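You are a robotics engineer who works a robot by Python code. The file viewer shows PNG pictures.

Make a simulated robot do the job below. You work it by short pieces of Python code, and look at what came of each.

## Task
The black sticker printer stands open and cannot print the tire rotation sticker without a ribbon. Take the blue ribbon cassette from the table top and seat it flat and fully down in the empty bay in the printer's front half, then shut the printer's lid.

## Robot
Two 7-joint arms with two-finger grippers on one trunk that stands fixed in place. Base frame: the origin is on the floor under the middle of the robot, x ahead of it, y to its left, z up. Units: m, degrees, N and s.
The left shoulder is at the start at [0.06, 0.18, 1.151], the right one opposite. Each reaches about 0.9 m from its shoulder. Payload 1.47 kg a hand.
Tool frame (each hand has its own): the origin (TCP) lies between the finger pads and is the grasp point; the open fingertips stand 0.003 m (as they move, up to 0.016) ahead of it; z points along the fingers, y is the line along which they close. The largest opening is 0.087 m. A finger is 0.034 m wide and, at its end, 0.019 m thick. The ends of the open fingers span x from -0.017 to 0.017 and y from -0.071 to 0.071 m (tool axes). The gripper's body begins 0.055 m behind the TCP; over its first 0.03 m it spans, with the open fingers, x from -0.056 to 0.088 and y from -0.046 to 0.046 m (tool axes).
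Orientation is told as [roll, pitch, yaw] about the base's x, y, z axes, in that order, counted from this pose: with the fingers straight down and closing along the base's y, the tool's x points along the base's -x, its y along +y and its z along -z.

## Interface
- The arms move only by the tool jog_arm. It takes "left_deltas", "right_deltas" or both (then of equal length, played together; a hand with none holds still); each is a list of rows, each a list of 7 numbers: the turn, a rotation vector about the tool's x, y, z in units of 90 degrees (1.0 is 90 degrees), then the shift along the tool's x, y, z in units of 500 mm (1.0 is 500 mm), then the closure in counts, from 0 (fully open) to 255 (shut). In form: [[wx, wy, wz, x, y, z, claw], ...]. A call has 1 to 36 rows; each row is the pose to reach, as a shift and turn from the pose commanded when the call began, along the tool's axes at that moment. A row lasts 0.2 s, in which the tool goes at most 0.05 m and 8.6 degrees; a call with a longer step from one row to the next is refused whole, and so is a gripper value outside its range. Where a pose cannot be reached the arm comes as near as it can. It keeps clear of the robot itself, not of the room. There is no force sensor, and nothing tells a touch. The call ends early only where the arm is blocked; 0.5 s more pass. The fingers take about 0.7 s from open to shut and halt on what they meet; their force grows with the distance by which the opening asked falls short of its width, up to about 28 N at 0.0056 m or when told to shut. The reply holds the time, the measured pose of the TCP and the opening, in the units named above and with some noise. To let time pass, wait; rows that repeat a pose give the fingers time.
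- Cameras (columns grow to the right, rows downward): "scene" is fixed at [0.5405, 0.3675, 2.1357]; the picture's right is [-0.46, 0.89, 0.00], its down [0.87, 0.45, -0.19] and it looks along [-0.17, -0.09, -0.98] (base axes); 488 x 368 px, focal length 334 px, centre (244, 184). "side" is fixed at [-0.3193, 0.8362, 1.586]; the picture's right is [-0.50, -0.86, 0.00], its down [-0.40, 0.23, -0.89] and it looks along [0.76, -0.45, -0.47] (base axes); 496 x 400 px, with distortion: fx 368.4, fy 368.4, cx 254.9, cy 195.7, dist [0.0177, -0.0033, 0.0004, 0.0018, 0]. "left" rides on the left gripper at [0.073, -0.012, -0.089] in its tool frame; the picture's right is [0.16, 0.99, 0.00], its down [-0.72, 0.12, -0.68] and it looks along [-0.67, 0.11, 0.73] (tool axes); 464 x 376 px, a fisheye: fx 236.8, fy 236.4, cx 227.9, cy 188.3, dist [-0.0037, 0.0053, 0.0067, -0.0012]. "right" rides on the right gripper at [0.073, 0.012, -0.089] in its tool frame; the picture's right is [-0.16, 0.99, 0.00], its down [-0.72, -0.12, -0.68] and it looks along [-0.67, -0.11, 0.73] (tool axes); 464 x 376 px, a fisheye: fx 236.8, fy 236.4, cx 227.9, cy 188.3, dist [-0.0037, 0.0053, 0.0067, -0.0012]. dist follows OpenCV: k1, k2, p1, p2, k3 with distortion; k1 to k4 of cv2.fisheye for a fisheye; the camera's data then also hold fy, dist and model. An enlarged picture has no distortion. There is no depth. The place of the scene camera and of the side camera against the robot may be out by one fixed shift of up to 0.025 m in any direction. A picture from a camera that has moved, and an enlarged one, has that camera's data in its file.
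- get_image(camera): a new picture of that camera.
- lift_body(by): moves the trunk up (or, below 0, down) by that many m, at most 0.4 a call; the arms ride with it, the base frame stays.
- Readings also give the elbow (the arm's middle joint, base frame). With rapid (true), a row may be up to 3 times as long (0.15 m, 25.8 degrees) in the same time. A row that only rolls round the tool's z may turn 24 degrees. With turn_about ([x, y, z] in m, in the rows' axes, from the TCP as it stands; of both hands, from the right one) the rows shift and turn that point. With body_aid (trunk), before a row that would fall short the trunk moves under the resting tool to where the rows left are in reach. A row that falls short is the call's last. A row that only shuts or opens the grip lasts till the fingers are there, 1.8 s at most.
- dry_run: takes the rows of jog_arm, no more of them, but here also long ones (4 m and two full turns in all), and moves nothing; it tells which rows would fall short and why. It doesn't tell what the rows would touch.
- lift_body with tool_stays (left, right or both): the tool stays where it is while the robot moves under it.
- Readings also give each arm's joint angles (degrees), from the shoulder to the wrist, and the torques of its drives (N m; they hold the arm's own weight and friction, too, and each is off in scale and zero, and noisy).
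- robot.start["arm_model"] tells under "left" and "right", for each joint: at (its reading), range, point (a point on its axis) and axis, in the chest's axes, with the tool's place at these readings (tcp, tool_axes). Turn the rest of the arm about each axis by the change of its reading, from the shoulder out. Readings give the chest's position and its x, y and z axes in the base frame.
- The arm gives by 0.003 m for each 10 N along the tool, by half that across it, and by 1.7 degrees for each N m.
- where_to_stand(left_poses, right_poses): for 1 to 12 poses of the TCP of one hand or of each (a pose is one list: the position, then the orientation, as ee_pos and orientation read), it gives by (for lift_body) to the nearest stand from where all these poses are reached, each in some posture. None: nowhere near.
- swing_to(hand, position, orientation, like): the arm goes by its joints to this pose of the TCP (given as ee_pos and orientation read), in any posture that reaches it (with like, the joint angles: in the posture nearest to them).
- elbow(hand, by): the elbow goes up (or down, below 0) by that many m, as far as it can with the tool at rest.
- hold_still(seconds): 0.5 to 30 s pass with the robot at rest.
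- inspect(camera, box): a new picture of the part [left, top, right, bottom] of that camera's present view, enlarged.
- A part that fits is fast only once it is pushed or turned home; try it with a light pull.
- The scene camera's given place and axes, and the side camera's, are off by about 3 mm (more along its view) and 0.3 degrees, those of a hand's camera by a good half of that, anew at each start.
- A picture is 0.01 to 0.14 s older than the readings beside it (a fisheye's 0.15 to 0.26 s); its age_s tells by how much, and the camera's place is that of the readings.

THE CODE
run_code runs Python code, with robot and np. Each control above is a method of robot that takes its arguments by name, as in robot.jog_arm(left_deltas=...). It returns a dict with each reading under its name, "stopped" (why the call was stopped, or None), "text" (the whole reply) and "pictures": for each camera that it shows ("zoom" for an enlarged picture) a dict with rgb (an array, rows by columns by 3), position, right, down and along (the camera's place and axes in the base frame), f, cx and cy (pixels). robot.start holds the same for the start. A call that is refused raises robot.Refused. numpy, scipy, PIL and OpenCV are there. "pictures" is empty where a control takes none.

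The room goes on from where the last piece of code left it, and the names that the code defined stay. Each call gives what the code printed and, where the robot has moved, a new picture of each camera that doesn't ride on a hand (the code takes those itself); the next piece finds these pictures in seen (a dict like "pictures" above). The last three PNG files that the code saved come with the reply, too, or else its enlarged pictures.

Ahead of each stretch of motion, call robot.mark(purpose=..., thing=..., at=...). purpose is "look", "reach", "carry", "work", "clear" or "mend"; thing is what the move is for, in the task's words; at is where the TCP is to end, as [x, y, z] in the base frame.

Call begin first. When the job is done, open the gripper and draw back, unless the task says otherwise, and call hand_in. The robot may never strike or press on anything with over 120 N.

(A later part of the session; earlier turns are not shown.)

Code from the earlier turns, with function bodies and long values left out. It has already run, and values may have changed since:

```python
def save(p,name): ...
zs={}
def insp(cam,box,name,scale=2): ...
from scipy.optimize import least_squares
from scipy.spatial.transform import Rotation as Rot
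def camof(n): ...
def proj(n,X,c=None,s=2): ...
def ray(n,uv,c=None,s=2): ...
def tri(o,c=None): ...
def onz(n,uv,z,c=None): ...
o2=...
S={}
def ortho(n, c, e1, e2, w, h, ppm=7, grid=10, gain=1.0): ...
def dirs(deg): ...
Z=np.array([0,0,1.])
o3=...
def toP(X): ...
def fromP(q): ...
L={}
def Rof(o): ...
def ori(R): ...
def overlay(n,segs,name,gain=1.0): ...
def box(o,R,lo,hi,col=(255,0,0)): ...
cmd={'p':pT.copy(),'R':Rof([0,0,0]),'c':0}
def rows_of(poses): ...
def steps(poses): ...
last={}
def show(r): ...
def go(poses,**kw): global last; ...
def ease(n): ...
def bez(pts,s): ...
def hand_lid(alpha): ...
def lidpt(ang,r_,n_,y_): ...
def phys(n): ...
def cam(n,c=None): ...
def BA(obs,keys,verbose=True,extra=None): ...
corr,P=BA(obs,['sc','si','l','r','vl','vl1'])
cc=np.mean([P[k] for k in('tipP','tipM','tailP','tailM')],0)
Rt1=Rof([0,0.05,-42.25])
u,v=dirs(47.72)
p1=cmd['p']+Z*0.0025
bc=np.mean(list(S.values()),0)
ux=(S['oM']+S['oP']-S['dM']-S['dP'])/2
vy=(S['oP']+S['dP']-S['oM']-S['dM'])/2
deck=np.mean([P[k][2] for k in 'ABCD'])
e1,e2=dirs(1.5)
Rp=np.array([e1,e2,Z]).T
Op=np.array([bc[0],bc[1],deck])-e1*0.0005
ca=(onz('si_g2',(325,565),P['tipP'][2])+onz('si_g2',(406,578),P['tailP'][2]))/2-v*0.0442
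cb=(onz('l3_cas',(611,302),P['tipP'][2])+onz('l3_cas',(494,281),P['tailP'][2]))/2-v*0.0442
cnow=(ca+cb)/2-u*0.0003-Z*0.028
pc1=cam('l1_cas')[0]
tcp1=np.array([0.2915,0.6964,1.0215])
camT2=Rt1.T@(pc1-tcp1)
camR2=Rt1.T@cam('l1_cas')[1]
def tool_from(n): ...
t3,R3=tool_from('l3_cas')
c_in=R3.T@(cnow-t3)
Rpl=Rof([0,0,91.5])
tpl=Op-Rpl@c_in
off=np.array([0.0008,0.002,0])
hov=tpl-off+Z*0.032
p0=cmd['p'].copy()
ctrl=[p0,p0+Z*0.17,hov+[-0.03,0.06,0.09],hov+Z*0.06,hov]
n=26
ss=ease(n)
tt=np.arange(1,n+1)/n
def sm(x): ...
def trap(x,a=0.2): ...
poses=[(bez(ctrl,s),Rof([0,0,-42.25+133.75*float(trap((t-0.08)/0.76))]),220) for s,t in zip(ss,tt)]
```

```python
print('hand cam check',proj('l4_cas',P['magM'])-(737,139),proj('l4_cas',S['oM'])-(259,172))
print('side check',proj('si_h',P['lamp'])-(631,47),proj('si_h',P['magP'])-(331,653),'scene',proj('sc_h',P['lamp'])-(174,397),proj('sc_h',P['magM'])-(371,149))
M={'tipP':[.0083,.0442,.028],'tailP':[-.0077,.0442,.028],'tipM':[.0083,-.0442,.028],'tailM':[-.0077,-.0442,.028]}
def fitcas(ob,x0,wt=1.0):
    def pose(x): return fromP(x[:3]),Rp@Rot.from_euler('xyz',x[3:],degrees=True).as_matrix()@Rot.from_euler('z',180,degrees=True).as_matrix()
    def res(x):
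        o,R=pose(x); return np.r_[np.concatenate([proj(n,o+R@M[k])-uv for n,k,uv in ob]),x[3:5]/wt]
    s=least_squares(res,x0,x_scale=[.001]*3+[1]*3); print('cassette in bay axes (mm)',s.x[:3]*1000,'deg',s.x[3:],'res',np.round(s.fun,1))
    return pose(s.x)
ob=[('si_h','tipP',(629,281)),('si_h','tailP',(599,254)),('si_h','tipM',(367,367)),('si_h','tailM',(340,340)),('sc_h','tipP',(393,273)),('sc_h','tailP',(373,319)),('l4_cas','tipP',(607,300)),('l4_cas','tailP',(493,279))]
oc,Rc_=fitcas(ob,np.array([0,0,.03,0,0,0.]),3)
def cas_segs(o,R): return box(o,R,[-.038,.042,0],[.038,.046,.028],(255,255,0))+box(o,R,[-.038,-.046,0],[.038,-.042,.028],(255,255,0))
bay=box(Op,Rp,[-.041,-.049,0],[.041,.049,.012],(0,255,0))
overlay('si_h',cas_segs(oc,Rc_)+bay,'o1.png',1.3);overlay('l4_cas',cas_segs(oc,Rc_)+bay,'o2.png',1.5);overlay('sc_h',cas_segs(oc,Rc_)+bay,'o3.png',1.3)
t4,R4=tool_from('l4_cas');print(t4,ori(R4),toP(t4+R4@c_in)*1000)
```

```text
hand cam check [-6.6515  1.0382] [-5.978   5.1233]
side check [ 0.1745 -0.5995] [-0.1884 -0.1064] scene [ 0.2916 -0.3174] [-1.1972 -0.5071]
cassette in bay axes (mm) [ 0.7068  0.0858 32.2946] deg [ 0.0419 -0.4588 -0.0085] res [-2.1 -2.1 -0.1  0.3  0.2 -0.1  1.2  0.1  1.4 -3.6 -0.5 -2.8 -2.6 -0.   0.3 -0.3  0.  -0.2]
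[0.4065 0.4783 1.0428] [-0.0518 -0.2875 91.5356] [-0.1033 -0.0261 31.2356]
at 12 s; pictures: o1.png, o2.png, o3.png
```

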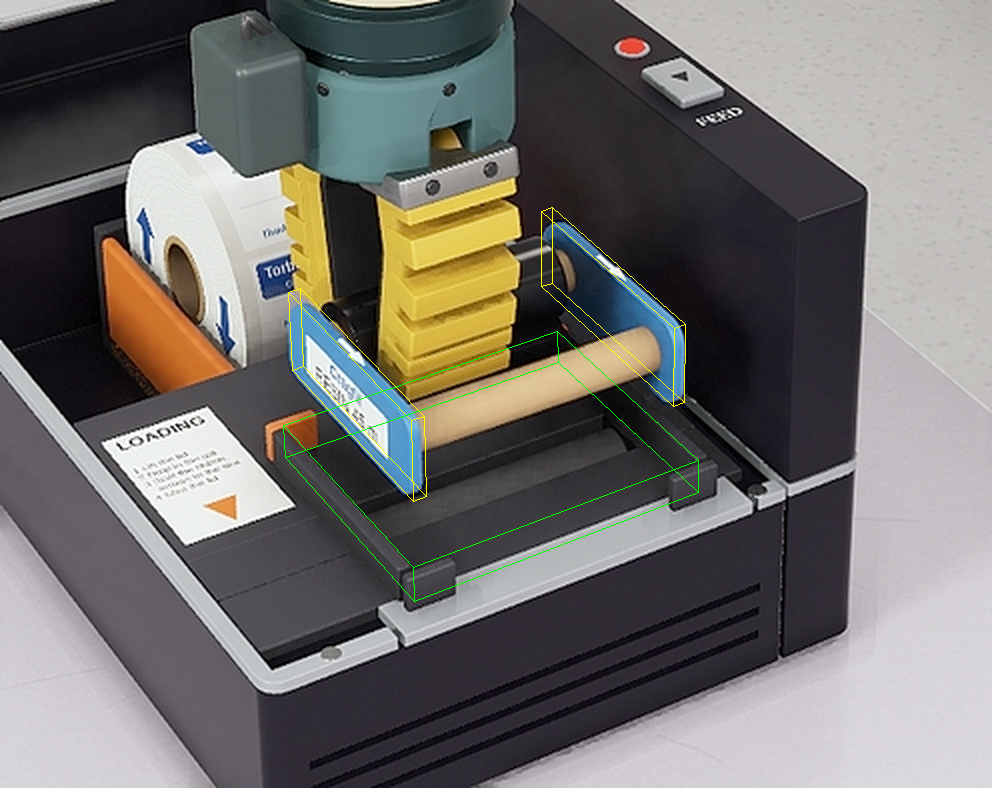

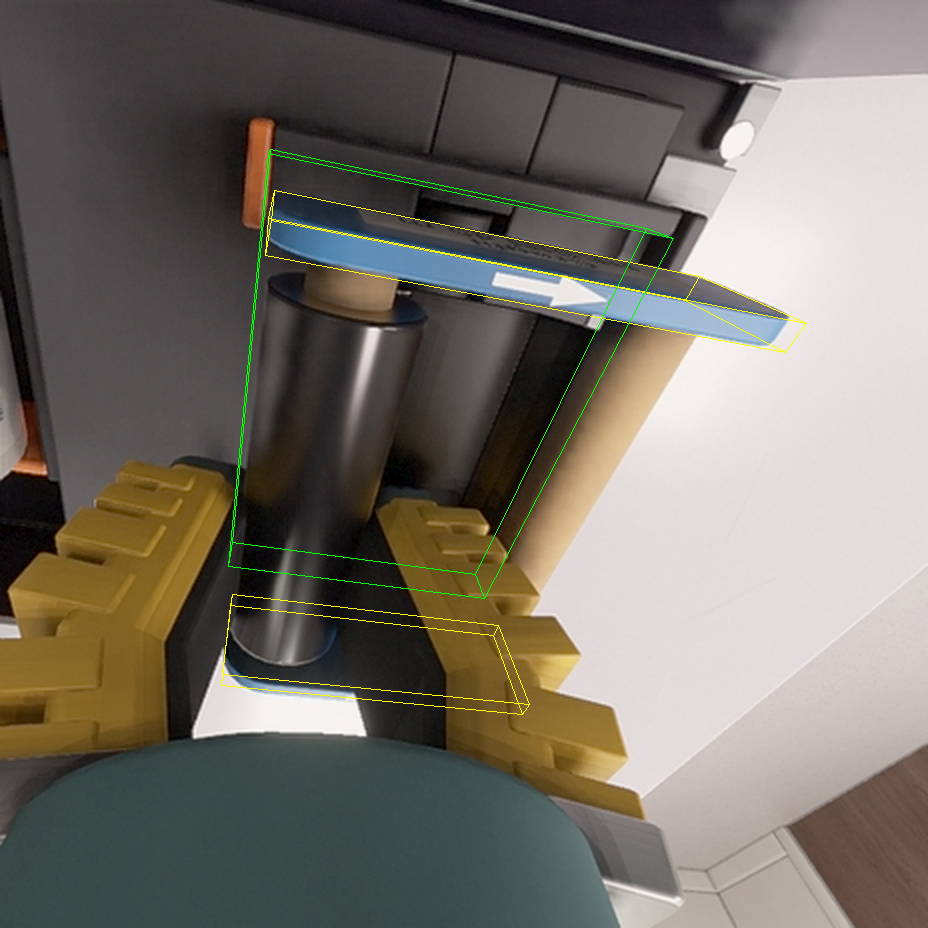

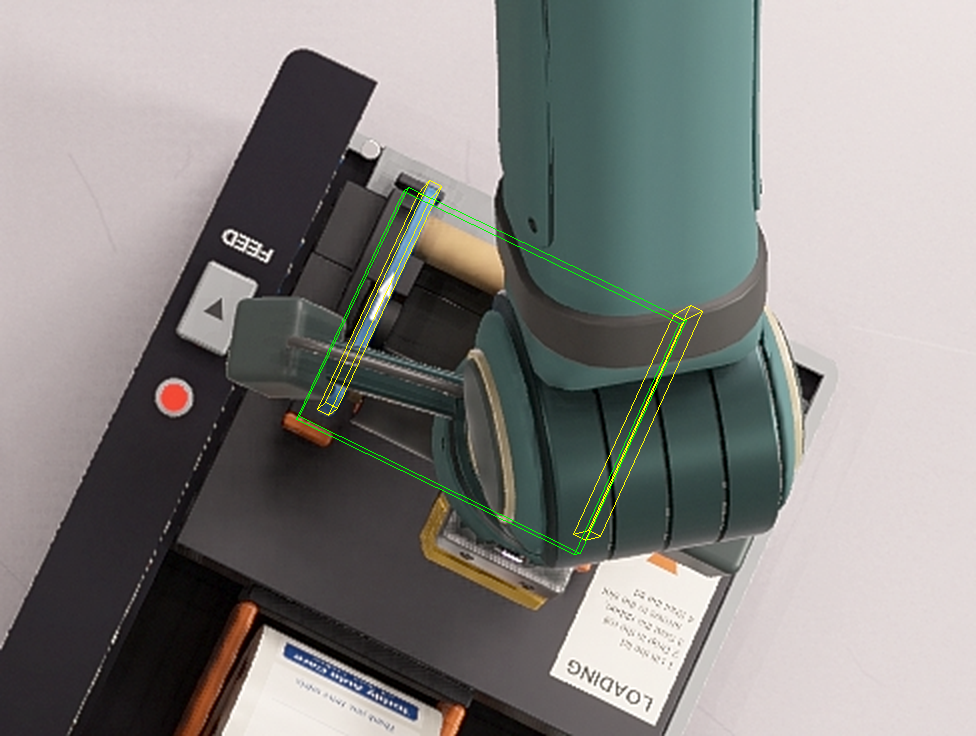

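```python
p0=cmd['p'].copy(); d=-e1*0.0005-Z*0.0328
poses=[(p0+d*s,cmd['R'],220) for s in ease(7)]
robot.mark(purpose='carry',thing='blue ribbon cassette',at=[float(x) for x in p0+d])
r=go(poses)
insp('left',[130,10,400,280],'l5_cas');print(zs['l5_cas']['position'])
insp('side',[195,195,290,285],'si_h2');
insp('scene',[250,185,330,255],'sc_h2');
t5,R5=tool_from('l5_cas');print(t5,ori(R5),toP(t5+R5@c_in)*1000)
```

```text
stopped None t 13.5 pos [0.4057, 0.4771, 1.0109] ori [-0.1, 0.1, 91.6] w 0.0176
 q [3.9, 22.6, -40.7, 111.0, -0.9, 38.1, 51.6] tau [-4.59, -14.84, 0.68, -3.85, -0.06, -0.07, -0.14] elbow [0.2228, 0.3258, 1.4439] chest [0.0299, -0.0002, 1.1514]
 cmd [0.4053 0.4765 1.0107] [ 0.   0.  91.5]
[0.4207 0.4052 1.1008]
[0.4062 0.4771 1.0117] [-0.0532 -0.0937 91.5891] [-0.3767 -1.3374  0.1418]
at 14 s; pictures: scene, side, l5_cas.png, si_h2.png, sc_h2.png
```

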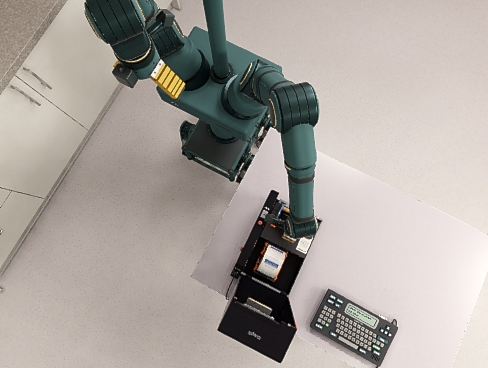

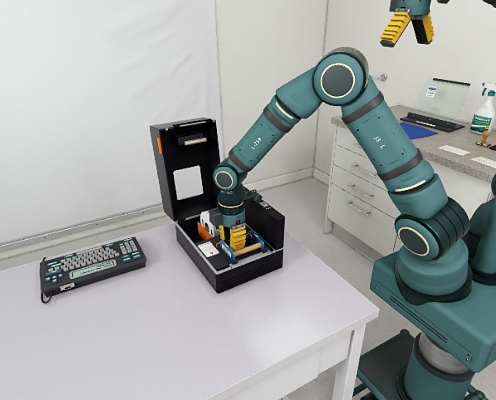

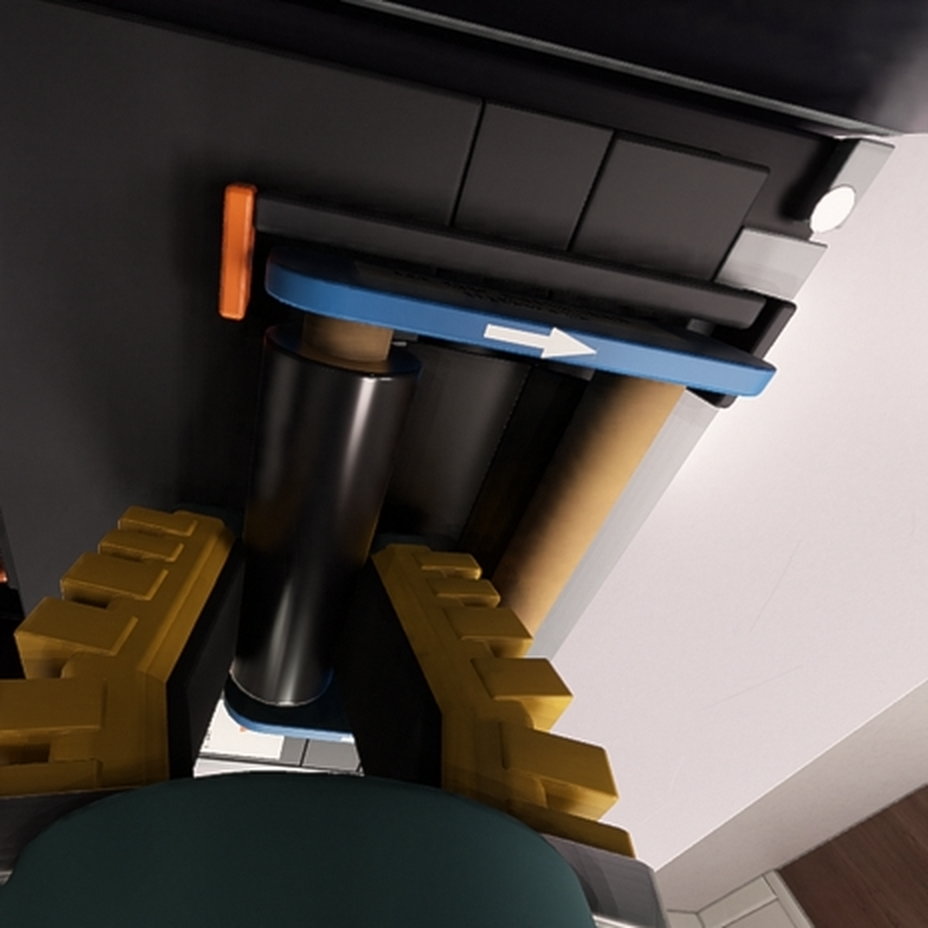

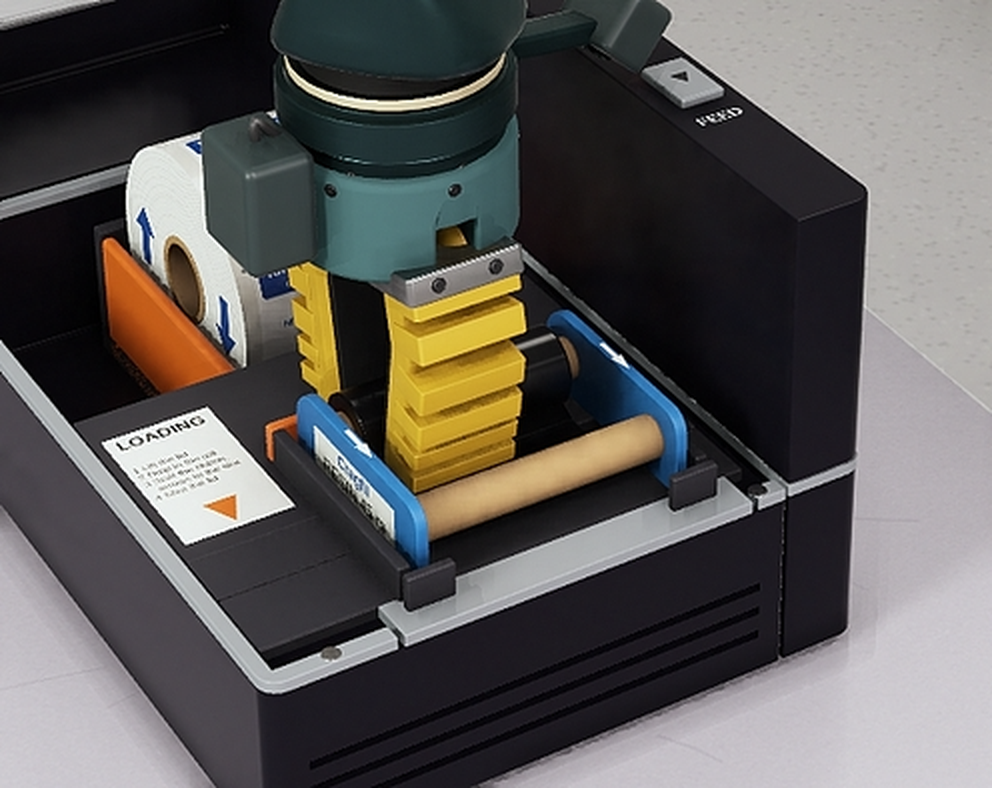

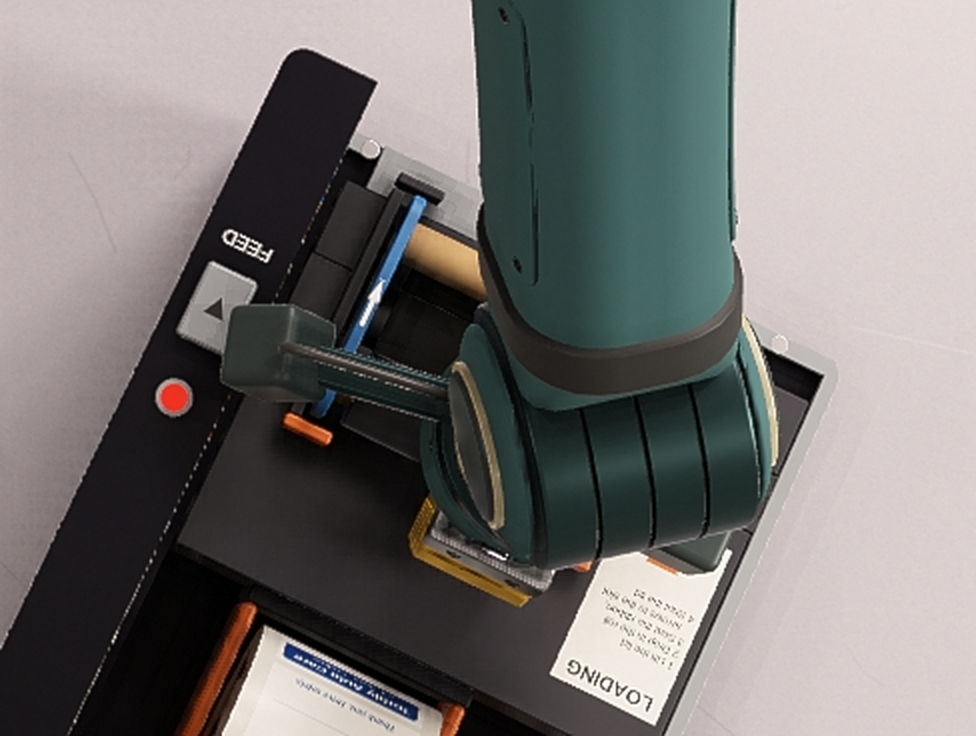

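```python
ob=[('si_h2','tipP',(631,368)),('si_h2','tailP',(602,342)),('si_h2','tipM',(374,459)),('si_h2','tailM',(347,432)),('sc_h2','tipP',(381,281)),('sc_h2','tailP',(361,326)),('l5_cas','tipP',(597,351)),('l5_cas','tailP',(485,330))]
oc,Rc_=fitcas(ob,np.array([0,0,.0,0,0,0.]),3)
for k,o in o3.items():
    L[k]=tri(o);print(k,toP(L[k])*1000,[np.round(proj(v_,L[k])-uv,1).tolist() for v_,uv in o.items()])
for k in ('magP','magM','lamp','feed'): print(k,toP(P[k])*1000)
# IK model
am=robot.start['arm_model']['left']
AT=np.array(am['at']);PT=np.array(am['point']);AX=np.array(am['axis']);RG=np.array(am['range'])
def fk(q,chest=np.array([0.03,0,1.1512])):
    R=np.eye(3);t=np.zeros(3);pts=[]
    for i in range(7):
        pts.append(R@PT[i]+t+chest)
        Ri=Rot.from_rotvec(AX[i]/np.linalg.norm(AX[i])*np.radians(q[i]-AT[i])).as_matrix()
        t=R@(PT[i]-Ri@PT[i])+t;R=R@Ri
    return R@np.array(am['tcp'])+t+chest,R@np.array(am['tool_axes']).T,np.array(pts)
p_,R_,pts=fk(last['left_joint angles']);print(p_,ori(R_));print(pts)
def ik(p,R,q0,chest=np.array([0.03,0,1.1512]),w=0.002):
    def res(q):
        a,B,_=fk(q,chest); return np.r_[(a-p)*1000,Rot.from_matrix(R.T@B).as_rotvec(degrees=True)*3,(q-q0)*w]
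    s=least_squares(res,np.clip(q0,RG[:,0]+.1,RG[:,1]-.1),bounds=(RG[:,0],RG[:,1])); return s.x,np.linalg.norm(s.fun[:6])
q0=np.array(last['left_joint angles'])
for al in (25,30,35,40,45,50,60):
    p_=lidpt(99,0.24,0.008,0.12);q,e=ik(p_,hand_lid(al),q0);w_=p_-hand_lid(al)[:,2]*0.1924
    print(al,np.round(q),round(e,1),np.linalg.norm(w_-[0.06,0.18,1.151]))
```

```text
cassette in bay axes (mm) [-0.4713 -1.2226  0.0136] deg [-0.5925  1.1781 -0.2509] res [-0.8 -1.9  0.7 -0.1  0.3 -0.4  1.9  0.3  0.7 -3.5 -0.9 -3.1 -3.6  0.9  0.7 -0.1 -0.2  0.4]
hingeP_in [225.7164  68.7174   0.672 ] [[-1.6, -0.9], [-0.0, -0.1], [-0.7, -1.0]]
hingeP_out [225.7599  92.7927   1.1021] [[-0.6, -0.1], [-0.5, -0.4], [0.4, -0.0]]
lmagP [267.1347  80.2765 272.8442] [[-0.8, -0.1], [-0.4, -0.5]]
lmagM [267.6982 -64.9823 272.6731] [[-1.2, -0.1], [-0.5, -0.7]]
rimP_top [268.9266 100.7192 275.2313] [[1.9, 0.4], [0.9, 1.1]]
backP_top [358.1155 100.4598 262.6036] [[-4.4, -0.9], [-2.2, -2.7]]
backM_top [358.2626 -72.1631 262.1924] [[-4.0, -0.4], [-1.8, -2.7]]
tab_top [269.3895 107.623  249.4942] [[-0.6, 2.1], [-1.6, 2.2], [0.4, -0.4]]
tab_bot [263.1139 107.7957 206.5986] [[-0.3, 0.6], [1.9, 0.8], [-0.8, -0.4]]
headP [260.3394  33.6968 230.6357] [[2.1, -0.5], [-0.3, -1.0], [1.2, 1.6]]
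headM [260.4318 -33.5598 230.4747] [[0.3, 0.8], [0.7, 1.1], [-0.4, -0.4]]
lipP [275.2673  58.2485 279.8386] [[-0.7, -0.1], [-0.3, -0.4]]
lipM [275.7798 -60.1856 279.2061] [[0.4, 0.0], [0.2, 0.2]]
magP [-49.3167  80.4437   0.4241]
magM [-49.0961 -65.0086  -0.1586]
lamp [ 60.0659 -88.4345  95.5233]
feed [ 31.5127 -88.578   98.3963]
[0.4054 0.4775 1.0109] [-0.0281 -0.0062 91.601 ]
[[0.06   0.1229 0.9956]
 [0.06   0.1797 1.1512]
 [0.1019 0.2169 1.2449]
 [0.2241 0.3247 1.4444]
 [0.2972 0.3868 1.383 ]
 [0.4053 0.4774 1.2033]
 [0.4053 0.4775 1.1333]]
25 [ 23.  44. -25.  30.  18.  75.  51.] 0.0 0.6951364598535419
30 [ 22.  39. -25.  41.  20.  66.  47.] 0.0 0.6813787260381391
35 [ 22.  36. -23.  49.  23.  58.  44.] 0.0 0.6678554994484361
40 [ 22.  33. -21.  55.  26.  51.  40.] 0.0 0.6546873761075658
45 [ 24.  30. -19.  61.  31.  45.  34.] 0.0 0.6419994446563024
50 [ 26.  28. -15.  65.  36.  40.  28.] 0.0 0.6299201214377507
60 [32. 26. -8. 73. 54. 32.  8.] 0.0 0.6081077900659403
at 14 s; pictures: none, as the robot has not moved
```

```python
HX,HZ=0.2262,0.0005; A0=98.5
def lidpt(ang,r_,n_,y_):
    a=np.radians(ang); return fromP([HX-r_*np.cos(a)+n_*np.sin(a),y_,HZ+r_*np.sin(a)+n_*np.cos(a)])
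def hand_e(e): return hand_lid(90+e)
off=np.array([0.0008,0.0010,0.0002])
YL=0.073; RW=0.2775
def pinch_pose(a,e,nn=0.018):
    R=hand_e(e); return lidpt(a,RW,nn,YL)-R[:,2]*0.009-off,R
pp,Rpp=pinch_pose(A0,90-A0)
prep=pp-Rpp[:,2]*0.06
p0=cmd['p'].copy()
rel=[(p0,cmd['R'],177),(p0+Z*0.006,cmd['R'],177),(p0+Z*0.02,cmd['R'],177),(p0+Z*0.042,cmd['R'],177)]
pa=p0+Z*0.042
ctrl=[pa,pa+Z*0.12,prep-Rpp[:,2]*0.09,prep]
n=15; tt=np.arange(1,n+1)/n
ss=np.sin(tt*np.pi/2)*0.65+0.35*sm(tt)
app=[(bez(ctrl,s),hand_lid((180-A0)*float(trap(t/0.93))),177) for s,t in zip(ss,tt)]
print(steps(rel+app))
for q in app: print(np.round(toP(q[0])*1000),np.round(ori(q[1])))
rest=[(pp,Rpp,177)]+[(*pinch_pose(a,e),255) for a,e in[(85,-1),(70,7),(55,15)]]
rest+=[(lidpt(a,0.28,0.046,YL),hand_e(e),0) for a,e in[(40,8),(25,2),(10,0),(0,0)]]
print(robot.dry_run(left_deltas=rows_of(rel+app+rest))['text'])
q=np.array(last['left_joint angles'])
for p_,R_,c_ in (app[2::3]+rest):
    q,e=ik(p_,R_,q,w=0.01); print(np.round(q),round(e,1),np.round(fk(q)[2][3],2))
```

```text
(np.float64(0.03172199892717416), np.float64(7.302867383512556))
[26. 14. 91.] [-1.  0. 91.]
[ 31.  17. 119.] [-5.  0. 92.]
[ 40.  22. 147.] [-12.   0.  91.]
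[ 53.  28. 175.] [-19.   0.  92.]
[ 69.  35. 201.] [-26.  -0.  92.]
[ 88.  43. 225.] [-34.  -0.  91.]
[108.  51. 245.] [-41.   0.  92.]
[129.  58. 260.] [-48.  -0.  91.]
[149.  63. 271.] [-56.   0.  92.]
[168.  67. 278.] [-63.   0.  92.]
[184.  70. 282.] [-70.   0.  92.]
[198.  71. 283.] [-77.  -0.  92.]
[208.  72. 283.] [-80.  -0.  92.]
[214.  72. 283.] [-82.  -0.  92.]
[216.  72. 282.] [-82.  -0.  92.]
every row is in reach
[ -1.   6. -39. 107.  -6.  46.  56.] 0.0 [0.13 0.32 1.48]
[ -1.   1. -39. 103.  11.  38.  42.] 0.0 [0.1  0.33 1.48]
[  7.   5. -34.  99.  51.  31.   7.] 0.0 [0.12 0.33 1.48]
[ 12.  12. -33.  99. 101.  39. -36.] 0.0 [0.16 0.34 1.47]
[ 13.  15. -32.  98. 110.  43. -42.] 0.0 [0.18 0.34 1.46]
[ 13.  24. -30.  88. 112.  41. -39.] 0.0 [0.23 0.34 1.43]
[ 15.  16. -32. 101. 120.  52. -52.] 0.0 [0.18 0.35 1.45]
[ 19.  13. -34. 113. 123.  68. -60.] 0.0 [0.16 0.35 1.46]
[ 26.  15. -35. 122. 124.  88. -67.] 0.0 [0.16 0.37 1.45]
[ 27.  12. -38. 125. 117.  84. -66.] 0.0 [0.14 0.36 1.46]
[ 33.  16. -42. 129. 111.  89. -70.] 0.0 [0.15 0.38 1.44]
[ 40.  26. -42. 130. 110.  98. -77.] 0.0 [0.18 0.42 1.4 ]
[ 45.  35. -39. 128. 110. 104. -81.] 0.0 [0.21 0.45 1.35]
at 14 s; pictures: scene, side
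```

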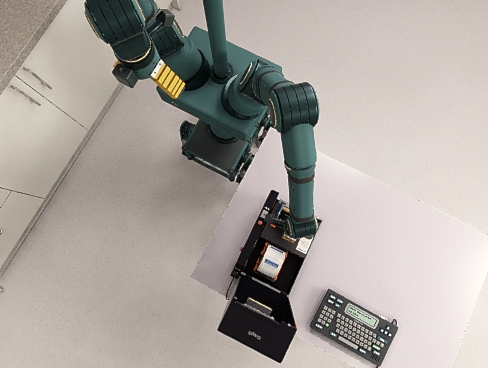

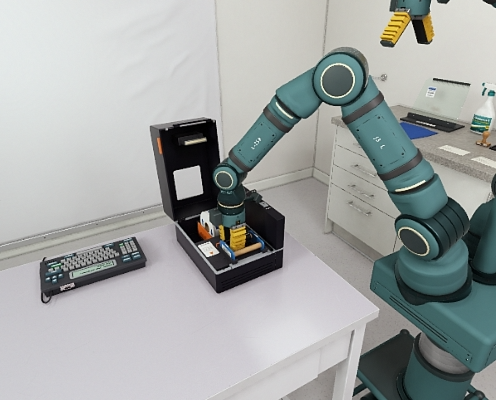

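```python
rel=[(p0,cmd['R'],175)]+[(p0+Z*h,cmd['R'],175) for h in (0.005,0.017,0.034,0.05)]
robot.mark(purpose='clear',thing='blue ribbon cassette',at=[float(x) for x in p0+Z*0.05])
r=go(rel)
insp('left',[130,10,400,280],'l6_cas');print(zs['l6_cas']['position'])
insp('side',[208,226,276,276],'si_h3');
insp('scene',[262,198,316,246],'sc_h3');
```

```text
stopped None t 15.4 pos [0.4061, 0.4762, 1.0604] ori [-0.1, 0.1, 91.6] w 0.0291
 q [-1.4, 16.9, -43.3, 109.4, -5.3, 45.3, 55.6] tau [-5.05, -13.68, 1.18, -4.51, 0.05, -0.2, -0.07] elbow [0.1932, 0.3172, 1.462] chest [0.0301, 0.0, 1.1514]
 cmd [0.4053 0.4765 1.0607] [ 0.   0.  91.5]
[0.4188 0.4046 1.1496]
at 15 s; pictures: scene, side, l6_cas.png, si_h3.png, sc_h3.png
```

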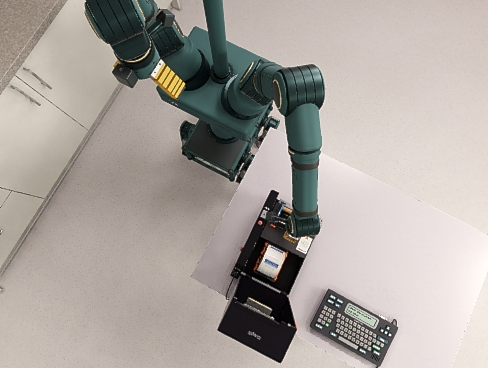

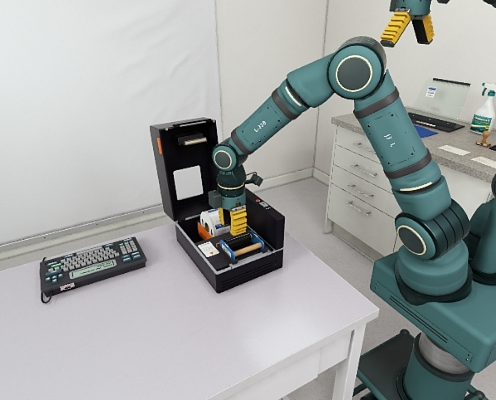

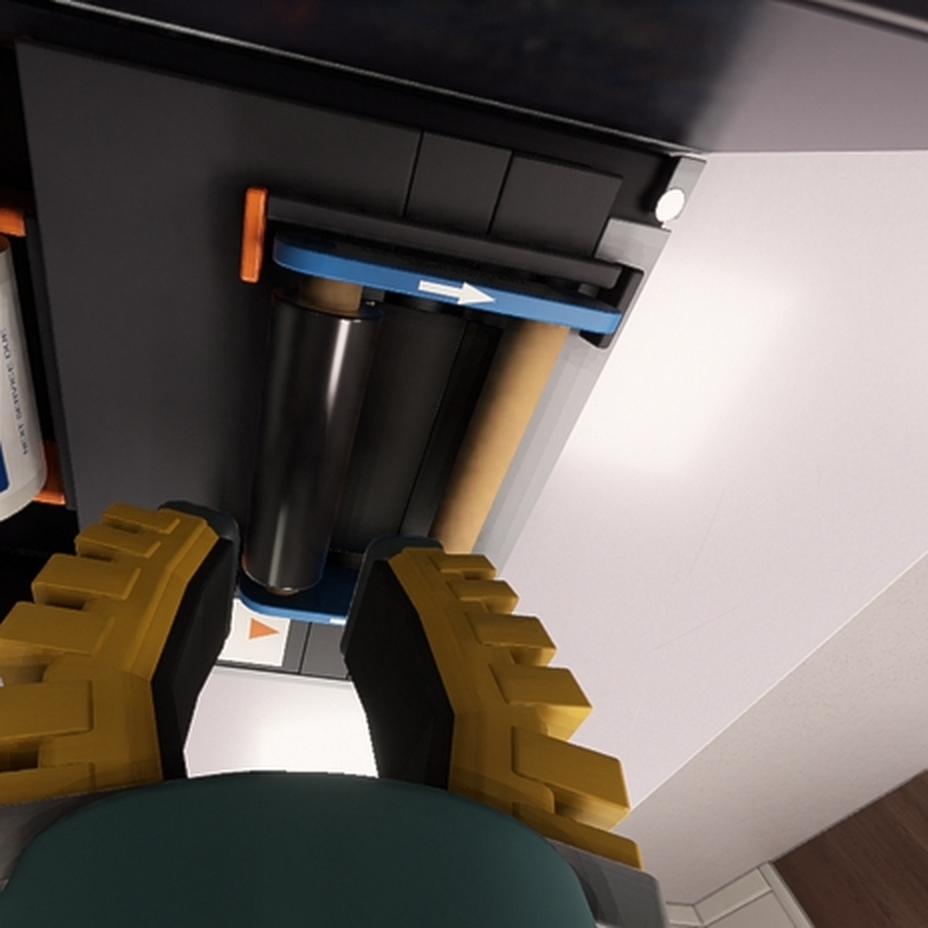

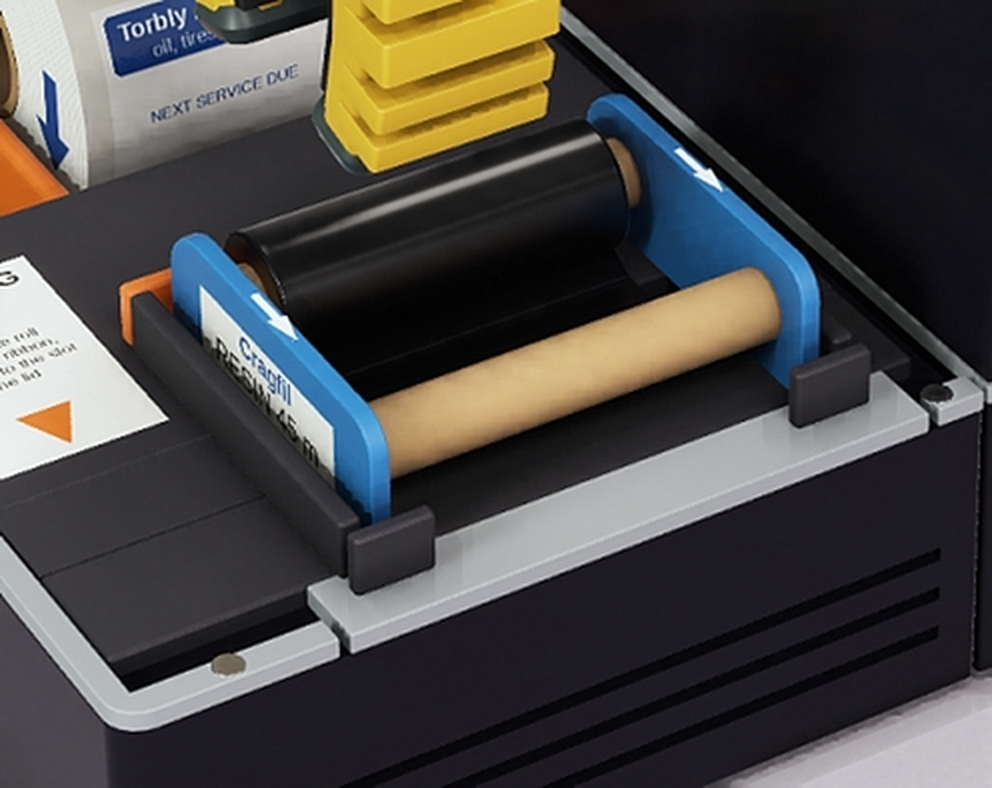

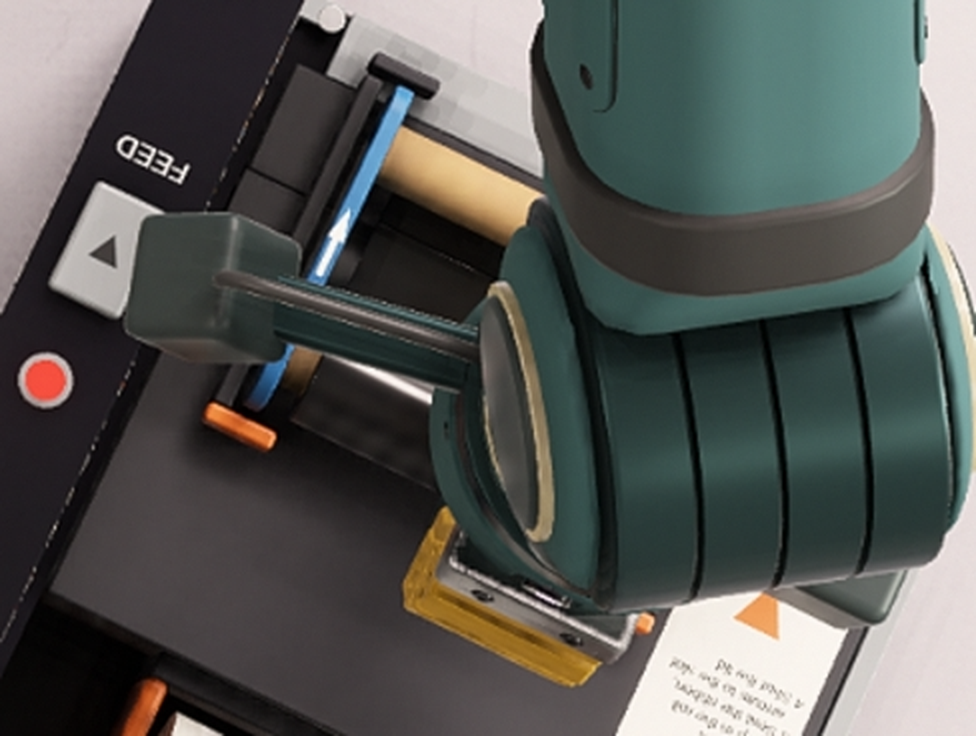

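```python
ob=[('si_h3','tipP',(724,192)),('si_h3','tailP',(679,150)),('si_h3','tipM',(300,342)),('si_h3','tailM',(256,296)),('sc_h3','tipP',(351,207)),('sc_h3','tailP',(319,277)),('l6_cas','tipP',(495,299)),('l6_cas','tailP',(419,286))]
oc,Rc_=fitcas(ob,np.array([0,0,.0,0,0,0.]),3)
qq=toP(oc)
assert abs(qq[2])<0.0015 and abs(qq[0])<0.003 and abs(qq[1])<0.003
pa=cmd['p'].copy()
ctrl=[pa,pa+Z*0.11,prep-Rpp[:,2]*0.09,prep]
n=16; tt=np.arange(1,n+1)/n
app=[(bez(ctrl,float(trap(t,0.25))),hand_lid((180-A0)*float(trap((t-0.03)/0.92))),175) for t in tt]
print(steps(app))
robot.mark(purpose='reach',thing="printer's lid",at=[float(x) for x in pp])
r=go(app)
pl=robot.get_image(camera='left')['pictures']['left']
insp('left',[130,40,340,250],'l7_lid');print(zs['l7_lid']['position'])
insp('side',[140,100,260,200],'si_l1');
insp('scene',[222,255,312,345],'sc_l1');
```

```text
cassette in bay axes (mm) [-0.9424  0.2754  0.8289] deg [ 0.2681 -0.1241  0.335 ] res [-0.3 -0.9 -1.7 -0.4 -0.2 -0.4  0.6  0.4  2.9 -2.   4.2 -5.5 -4.7 -2.3 -2.2 -3.5  0.1 -0. ]
(np.float64(0.028756779379624873), np.float64(6.920855978260878))
stopped None t 19.0 pos [0.596, 0.5412, 1.2681] ori [-81.6, 0.1, 91.5] w 0.0291
 q [8.2, 16.3, -38.1, 97.6, 111.1, 45.0, -41.8] tau [-5.35, -18.48, 1.34, -5.93, 0.94, 0.65, -0.14] elbow [0.188, 0.3369, 1.4545] chest [0.0301, 0.0, 1.1514]
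 cmd [0.5955 0.5399 1.2701] [-81.5  -0.   91.5]
[0.5126 0.4659 1.2935]
at 19 s; pictures: scene, side, l7_lid.png, si_l1.png, sc_l1.png
```

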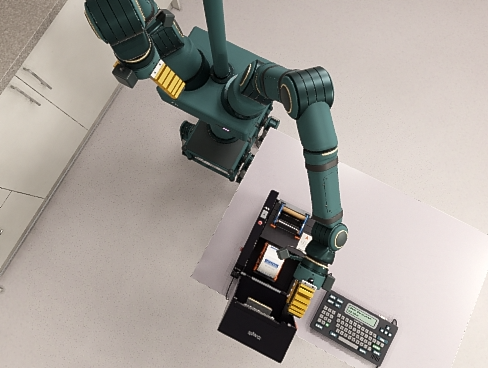

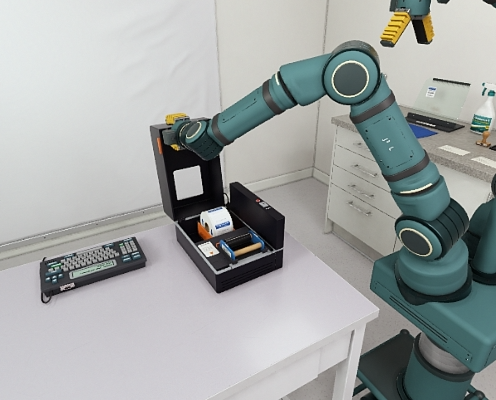

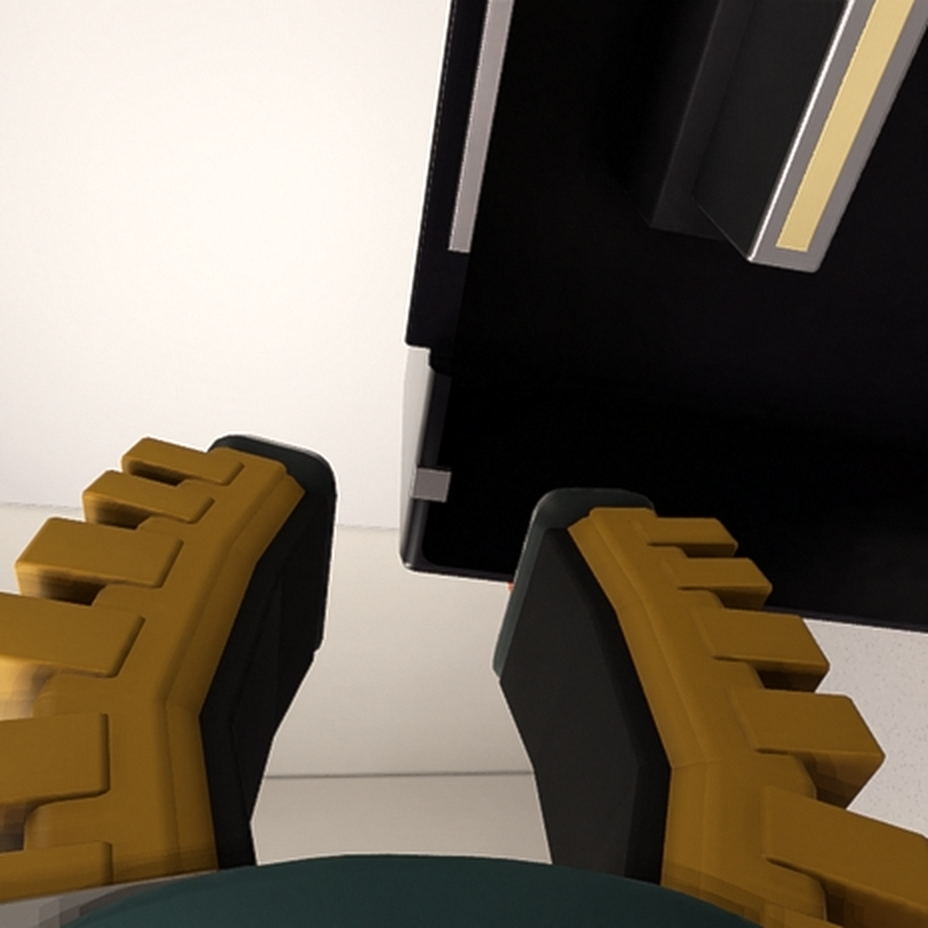

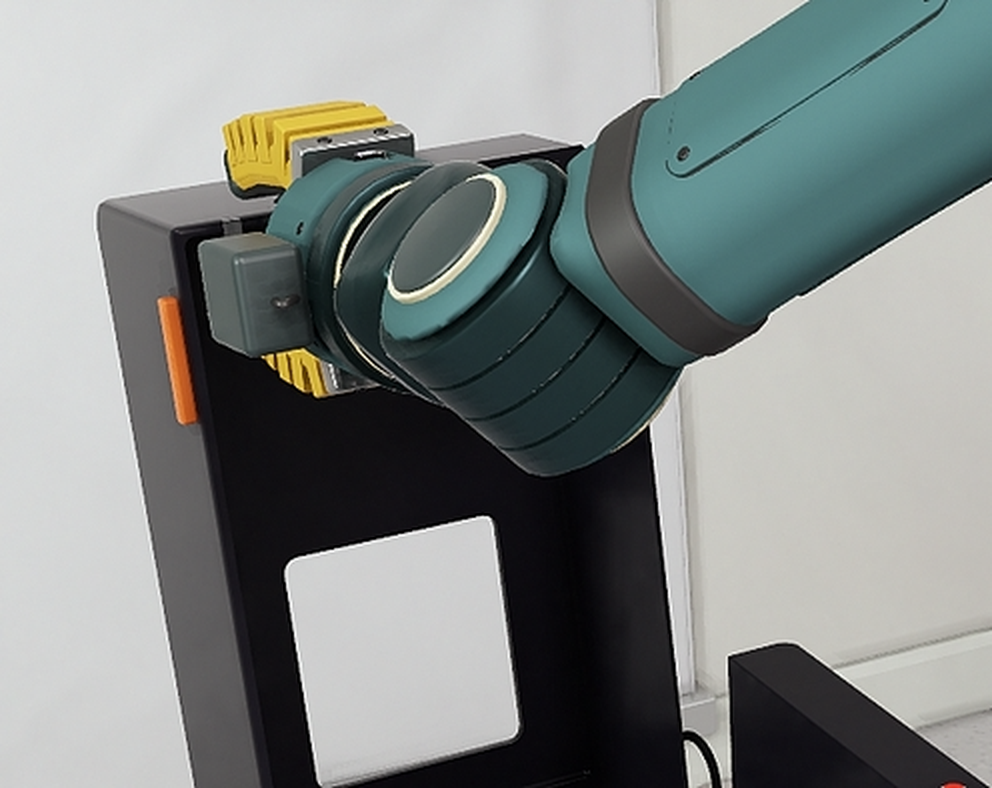

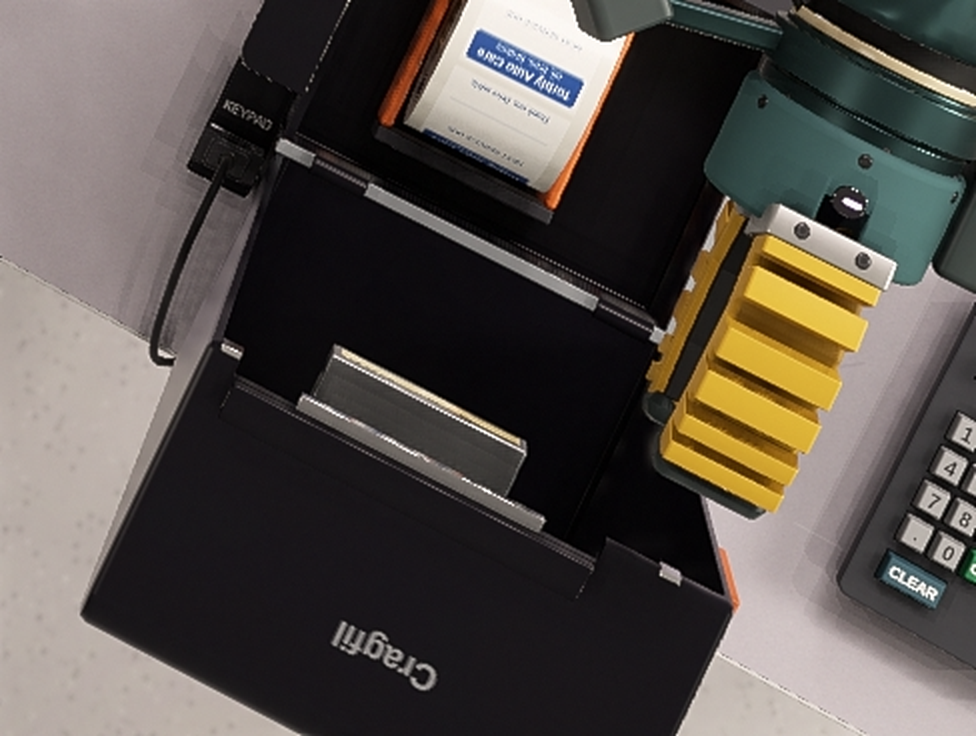

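```python
insp('scene',[262,198,316,246],'sc_h4')
def onplane(n,uv,p0_,nn):
    p,d=ray(n,uv); return p+d*((p0_-p)@nn)/(d@nn)
def toL(X,a=A0):
    q=toP(X); a=np.radians(a); dx,dz=q[0]-HX,q[2]-HZ
    return np.array([-dx*np.cos(a)+dz*np.sin(a),dx*np.sin(a)+dz*np.cos(a),q[1]])
print(proj('l7_lid',P['lmagP']),proj('l7_lid',P['headP']),toL(P['lmagP']),toL(P['headP']))
nrm=lidpt(A0,0,1,0)-lidpt(A0,0,0,0); rad=lidpt(A0,1,0,0)-lidpt(A0,0,0,0)
for k,uv in {'mag c':(431,485),'mag out':(414,482),'mag in':(449,487),'wall in':(450,377),'wall out':(431,373),'corner':(403,566),'side in':(470,572),'headP':(750,260)}.items():
    print(k,toL(onplane('l7_lid',uv,lidpt(A0,0,0.0,0),nrm))*1000)
t7,R7=tool_from('l7_lid');print(t7,ori(R7),toL(t7)*1000,toL(cmd['p']+off)*1000,toL(last['left_ee_pos'])*1000)
ortho('l7_lid',lidpt(A0,0.26,0.0,0.06),-e2,rad,120,80,ppm=8,grid=5,gain=2.2).save('o1.png')
overlay('si_h3',cas_segs(Op-e1*0.001,Rp)+bay,'o2.png',1.3);
```

```text
[419.8362 484.1454] [734.7708 264.7764] [0.2754 0.0002 0.0802] [ 0.2326 -0.0001  0.0338]
mag c [273.2864  -0.      79.9286]
mag out [276.5524   0.      79.8161]
mag in [269.8538  -0.      79.8004]
wall in [273.4522  -0.      58.7524]
wall out [276.7887   0.      58.583 ]
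corner [275.9114  -0.      99.2676]
side in [262.1147   0.      98.5255]
headP [230.5319  -0.      32.7955]
[0.5969 0.5407 1.2684] [-81.7608  -0.0862  91.7231] [275.7072 -50.0803  72.7192] [277.5 -51.   73. ] [275.2671 -50.9196  73.2898]
at 19 s; pictures: sc_h4.png, o1.png, o2.png
```

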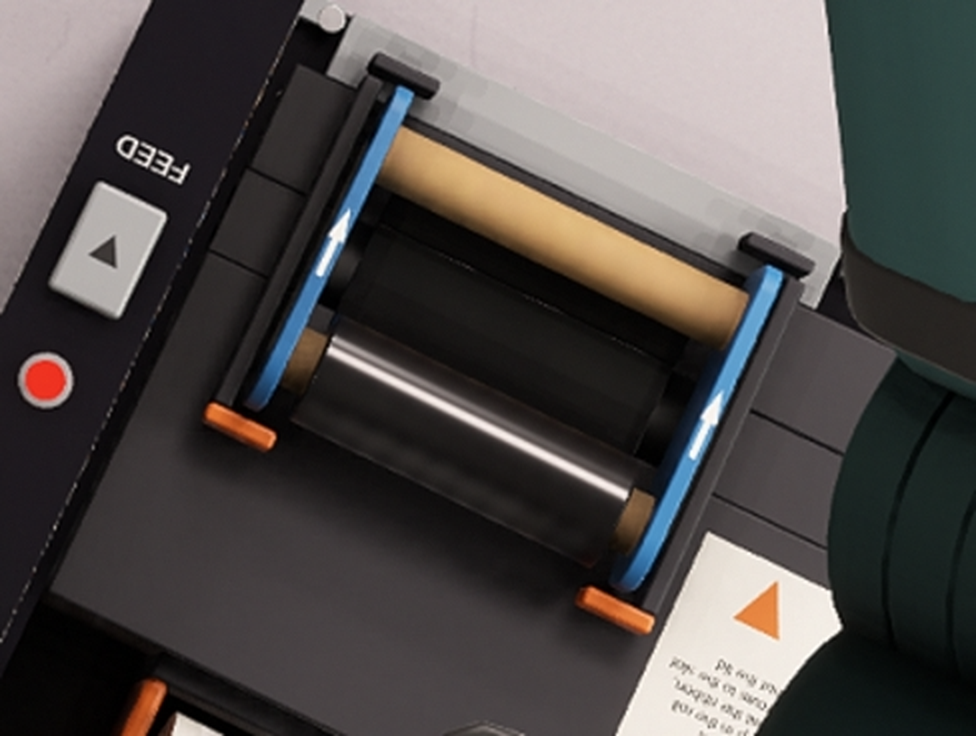

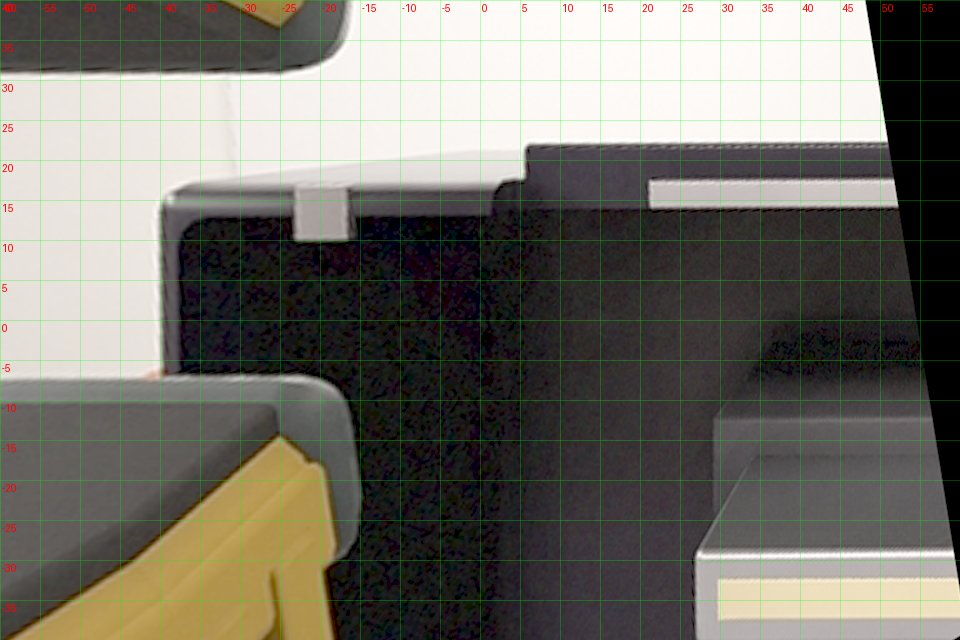

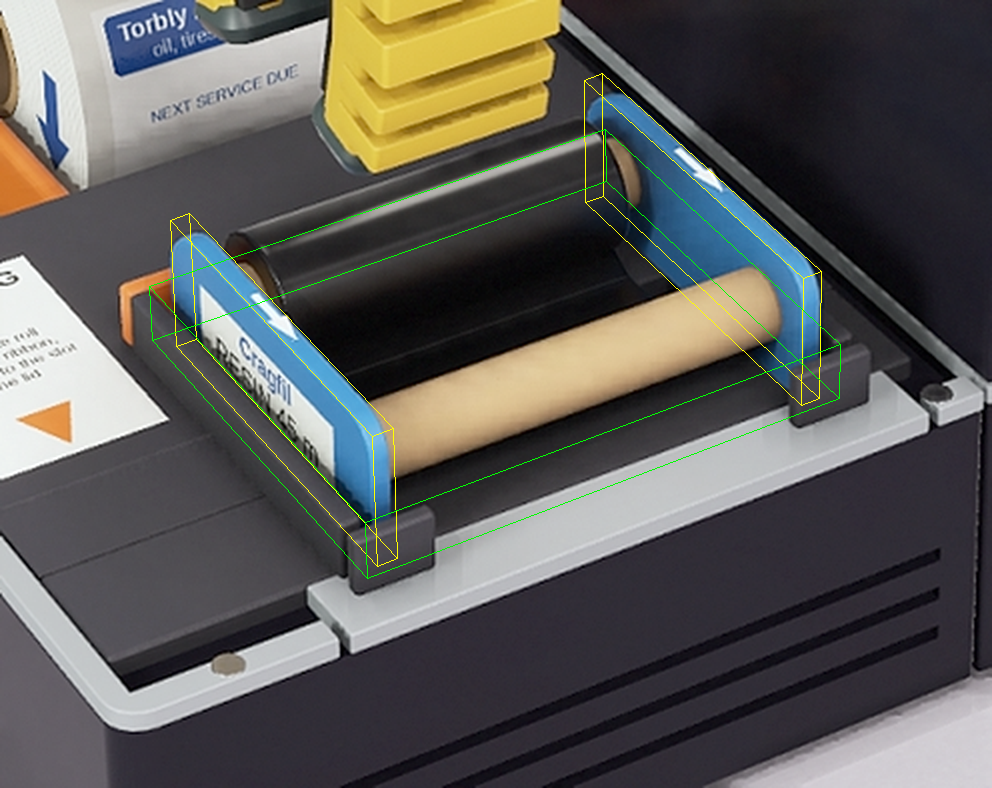

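```python
for k,a_,b_ in[('tipP',(724,192),(351,207)),('tailP',(679,150),(319,277)),('tipM',(300,342),(724,389)),('tailM',(256,296),(693,459))]:
    print(k,toP(tri({'si_h3':a_,'sc_h4':b_}))*1000)
YL=0.0755; RW=0.277
pp,Rpp=pinch_pose(A0,90-A0,0.020)
p0=cmd['p'].copy()
poses=[(p0+(pp-p0)*s,Rpp,175) for s in ease(6)]+[(pp,Rpp,255)]
robot.mark(purpose='reach',thing="printer's lid",at=[float(x) for x in pp])
r=go(poses)
insp('left',[130,40,340,250],'l8_lid');print(zs['l8_lid']['position'])
insp('side',[140,100,220,170],'si_l2');
insp('scene',[222,275,312,365],'sc_l2');
t8,R8=tool_from('l8_lid');print(t8,ori(R8),toL(t8)*1000,toL(cmd['p']+off)*1000,toL(last['left_ee_pos'])*1000)
```

```text
tipP [ -8.4787 -44.4879  27.9451]
tailP [  8.1024 -44.6249  27.6543]
tipM [-8.2232 43.9576 27.9869]
tailM [ 8.3251 44.0369 27.861 ]
stopped None t 21.3 pos [0.6559, 0.5465, 1.26] ori [-81.6, 0.1, 91.5] w 0.0
 q [8.4, 25.6, -38.2, 86.8, 113.0, 44.2, -36.8] tau [-7.23, -21.38, 1.01, -6.23, 0.87, 0.52, -0.07] elbow [0.2407, 0.3351, 1.4302] chest [0.0299, -0.0001, 1.1513]
 cmd [0.6566 0.544  1.2605] [-81.5  -0.   91.5]
[0.5714 0.4712 1.286 ]
[0.6558 0.5457 1.2606] [-81.608    0.0046  91.5945] [276.6711   9.4447  76.2445] [277.   11.   75.5] [276.1273   9.6366  77.02  ]
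at 21 s; pictures: scene, side, l8_lid.png, si_l2.png, sc_l2.png
```

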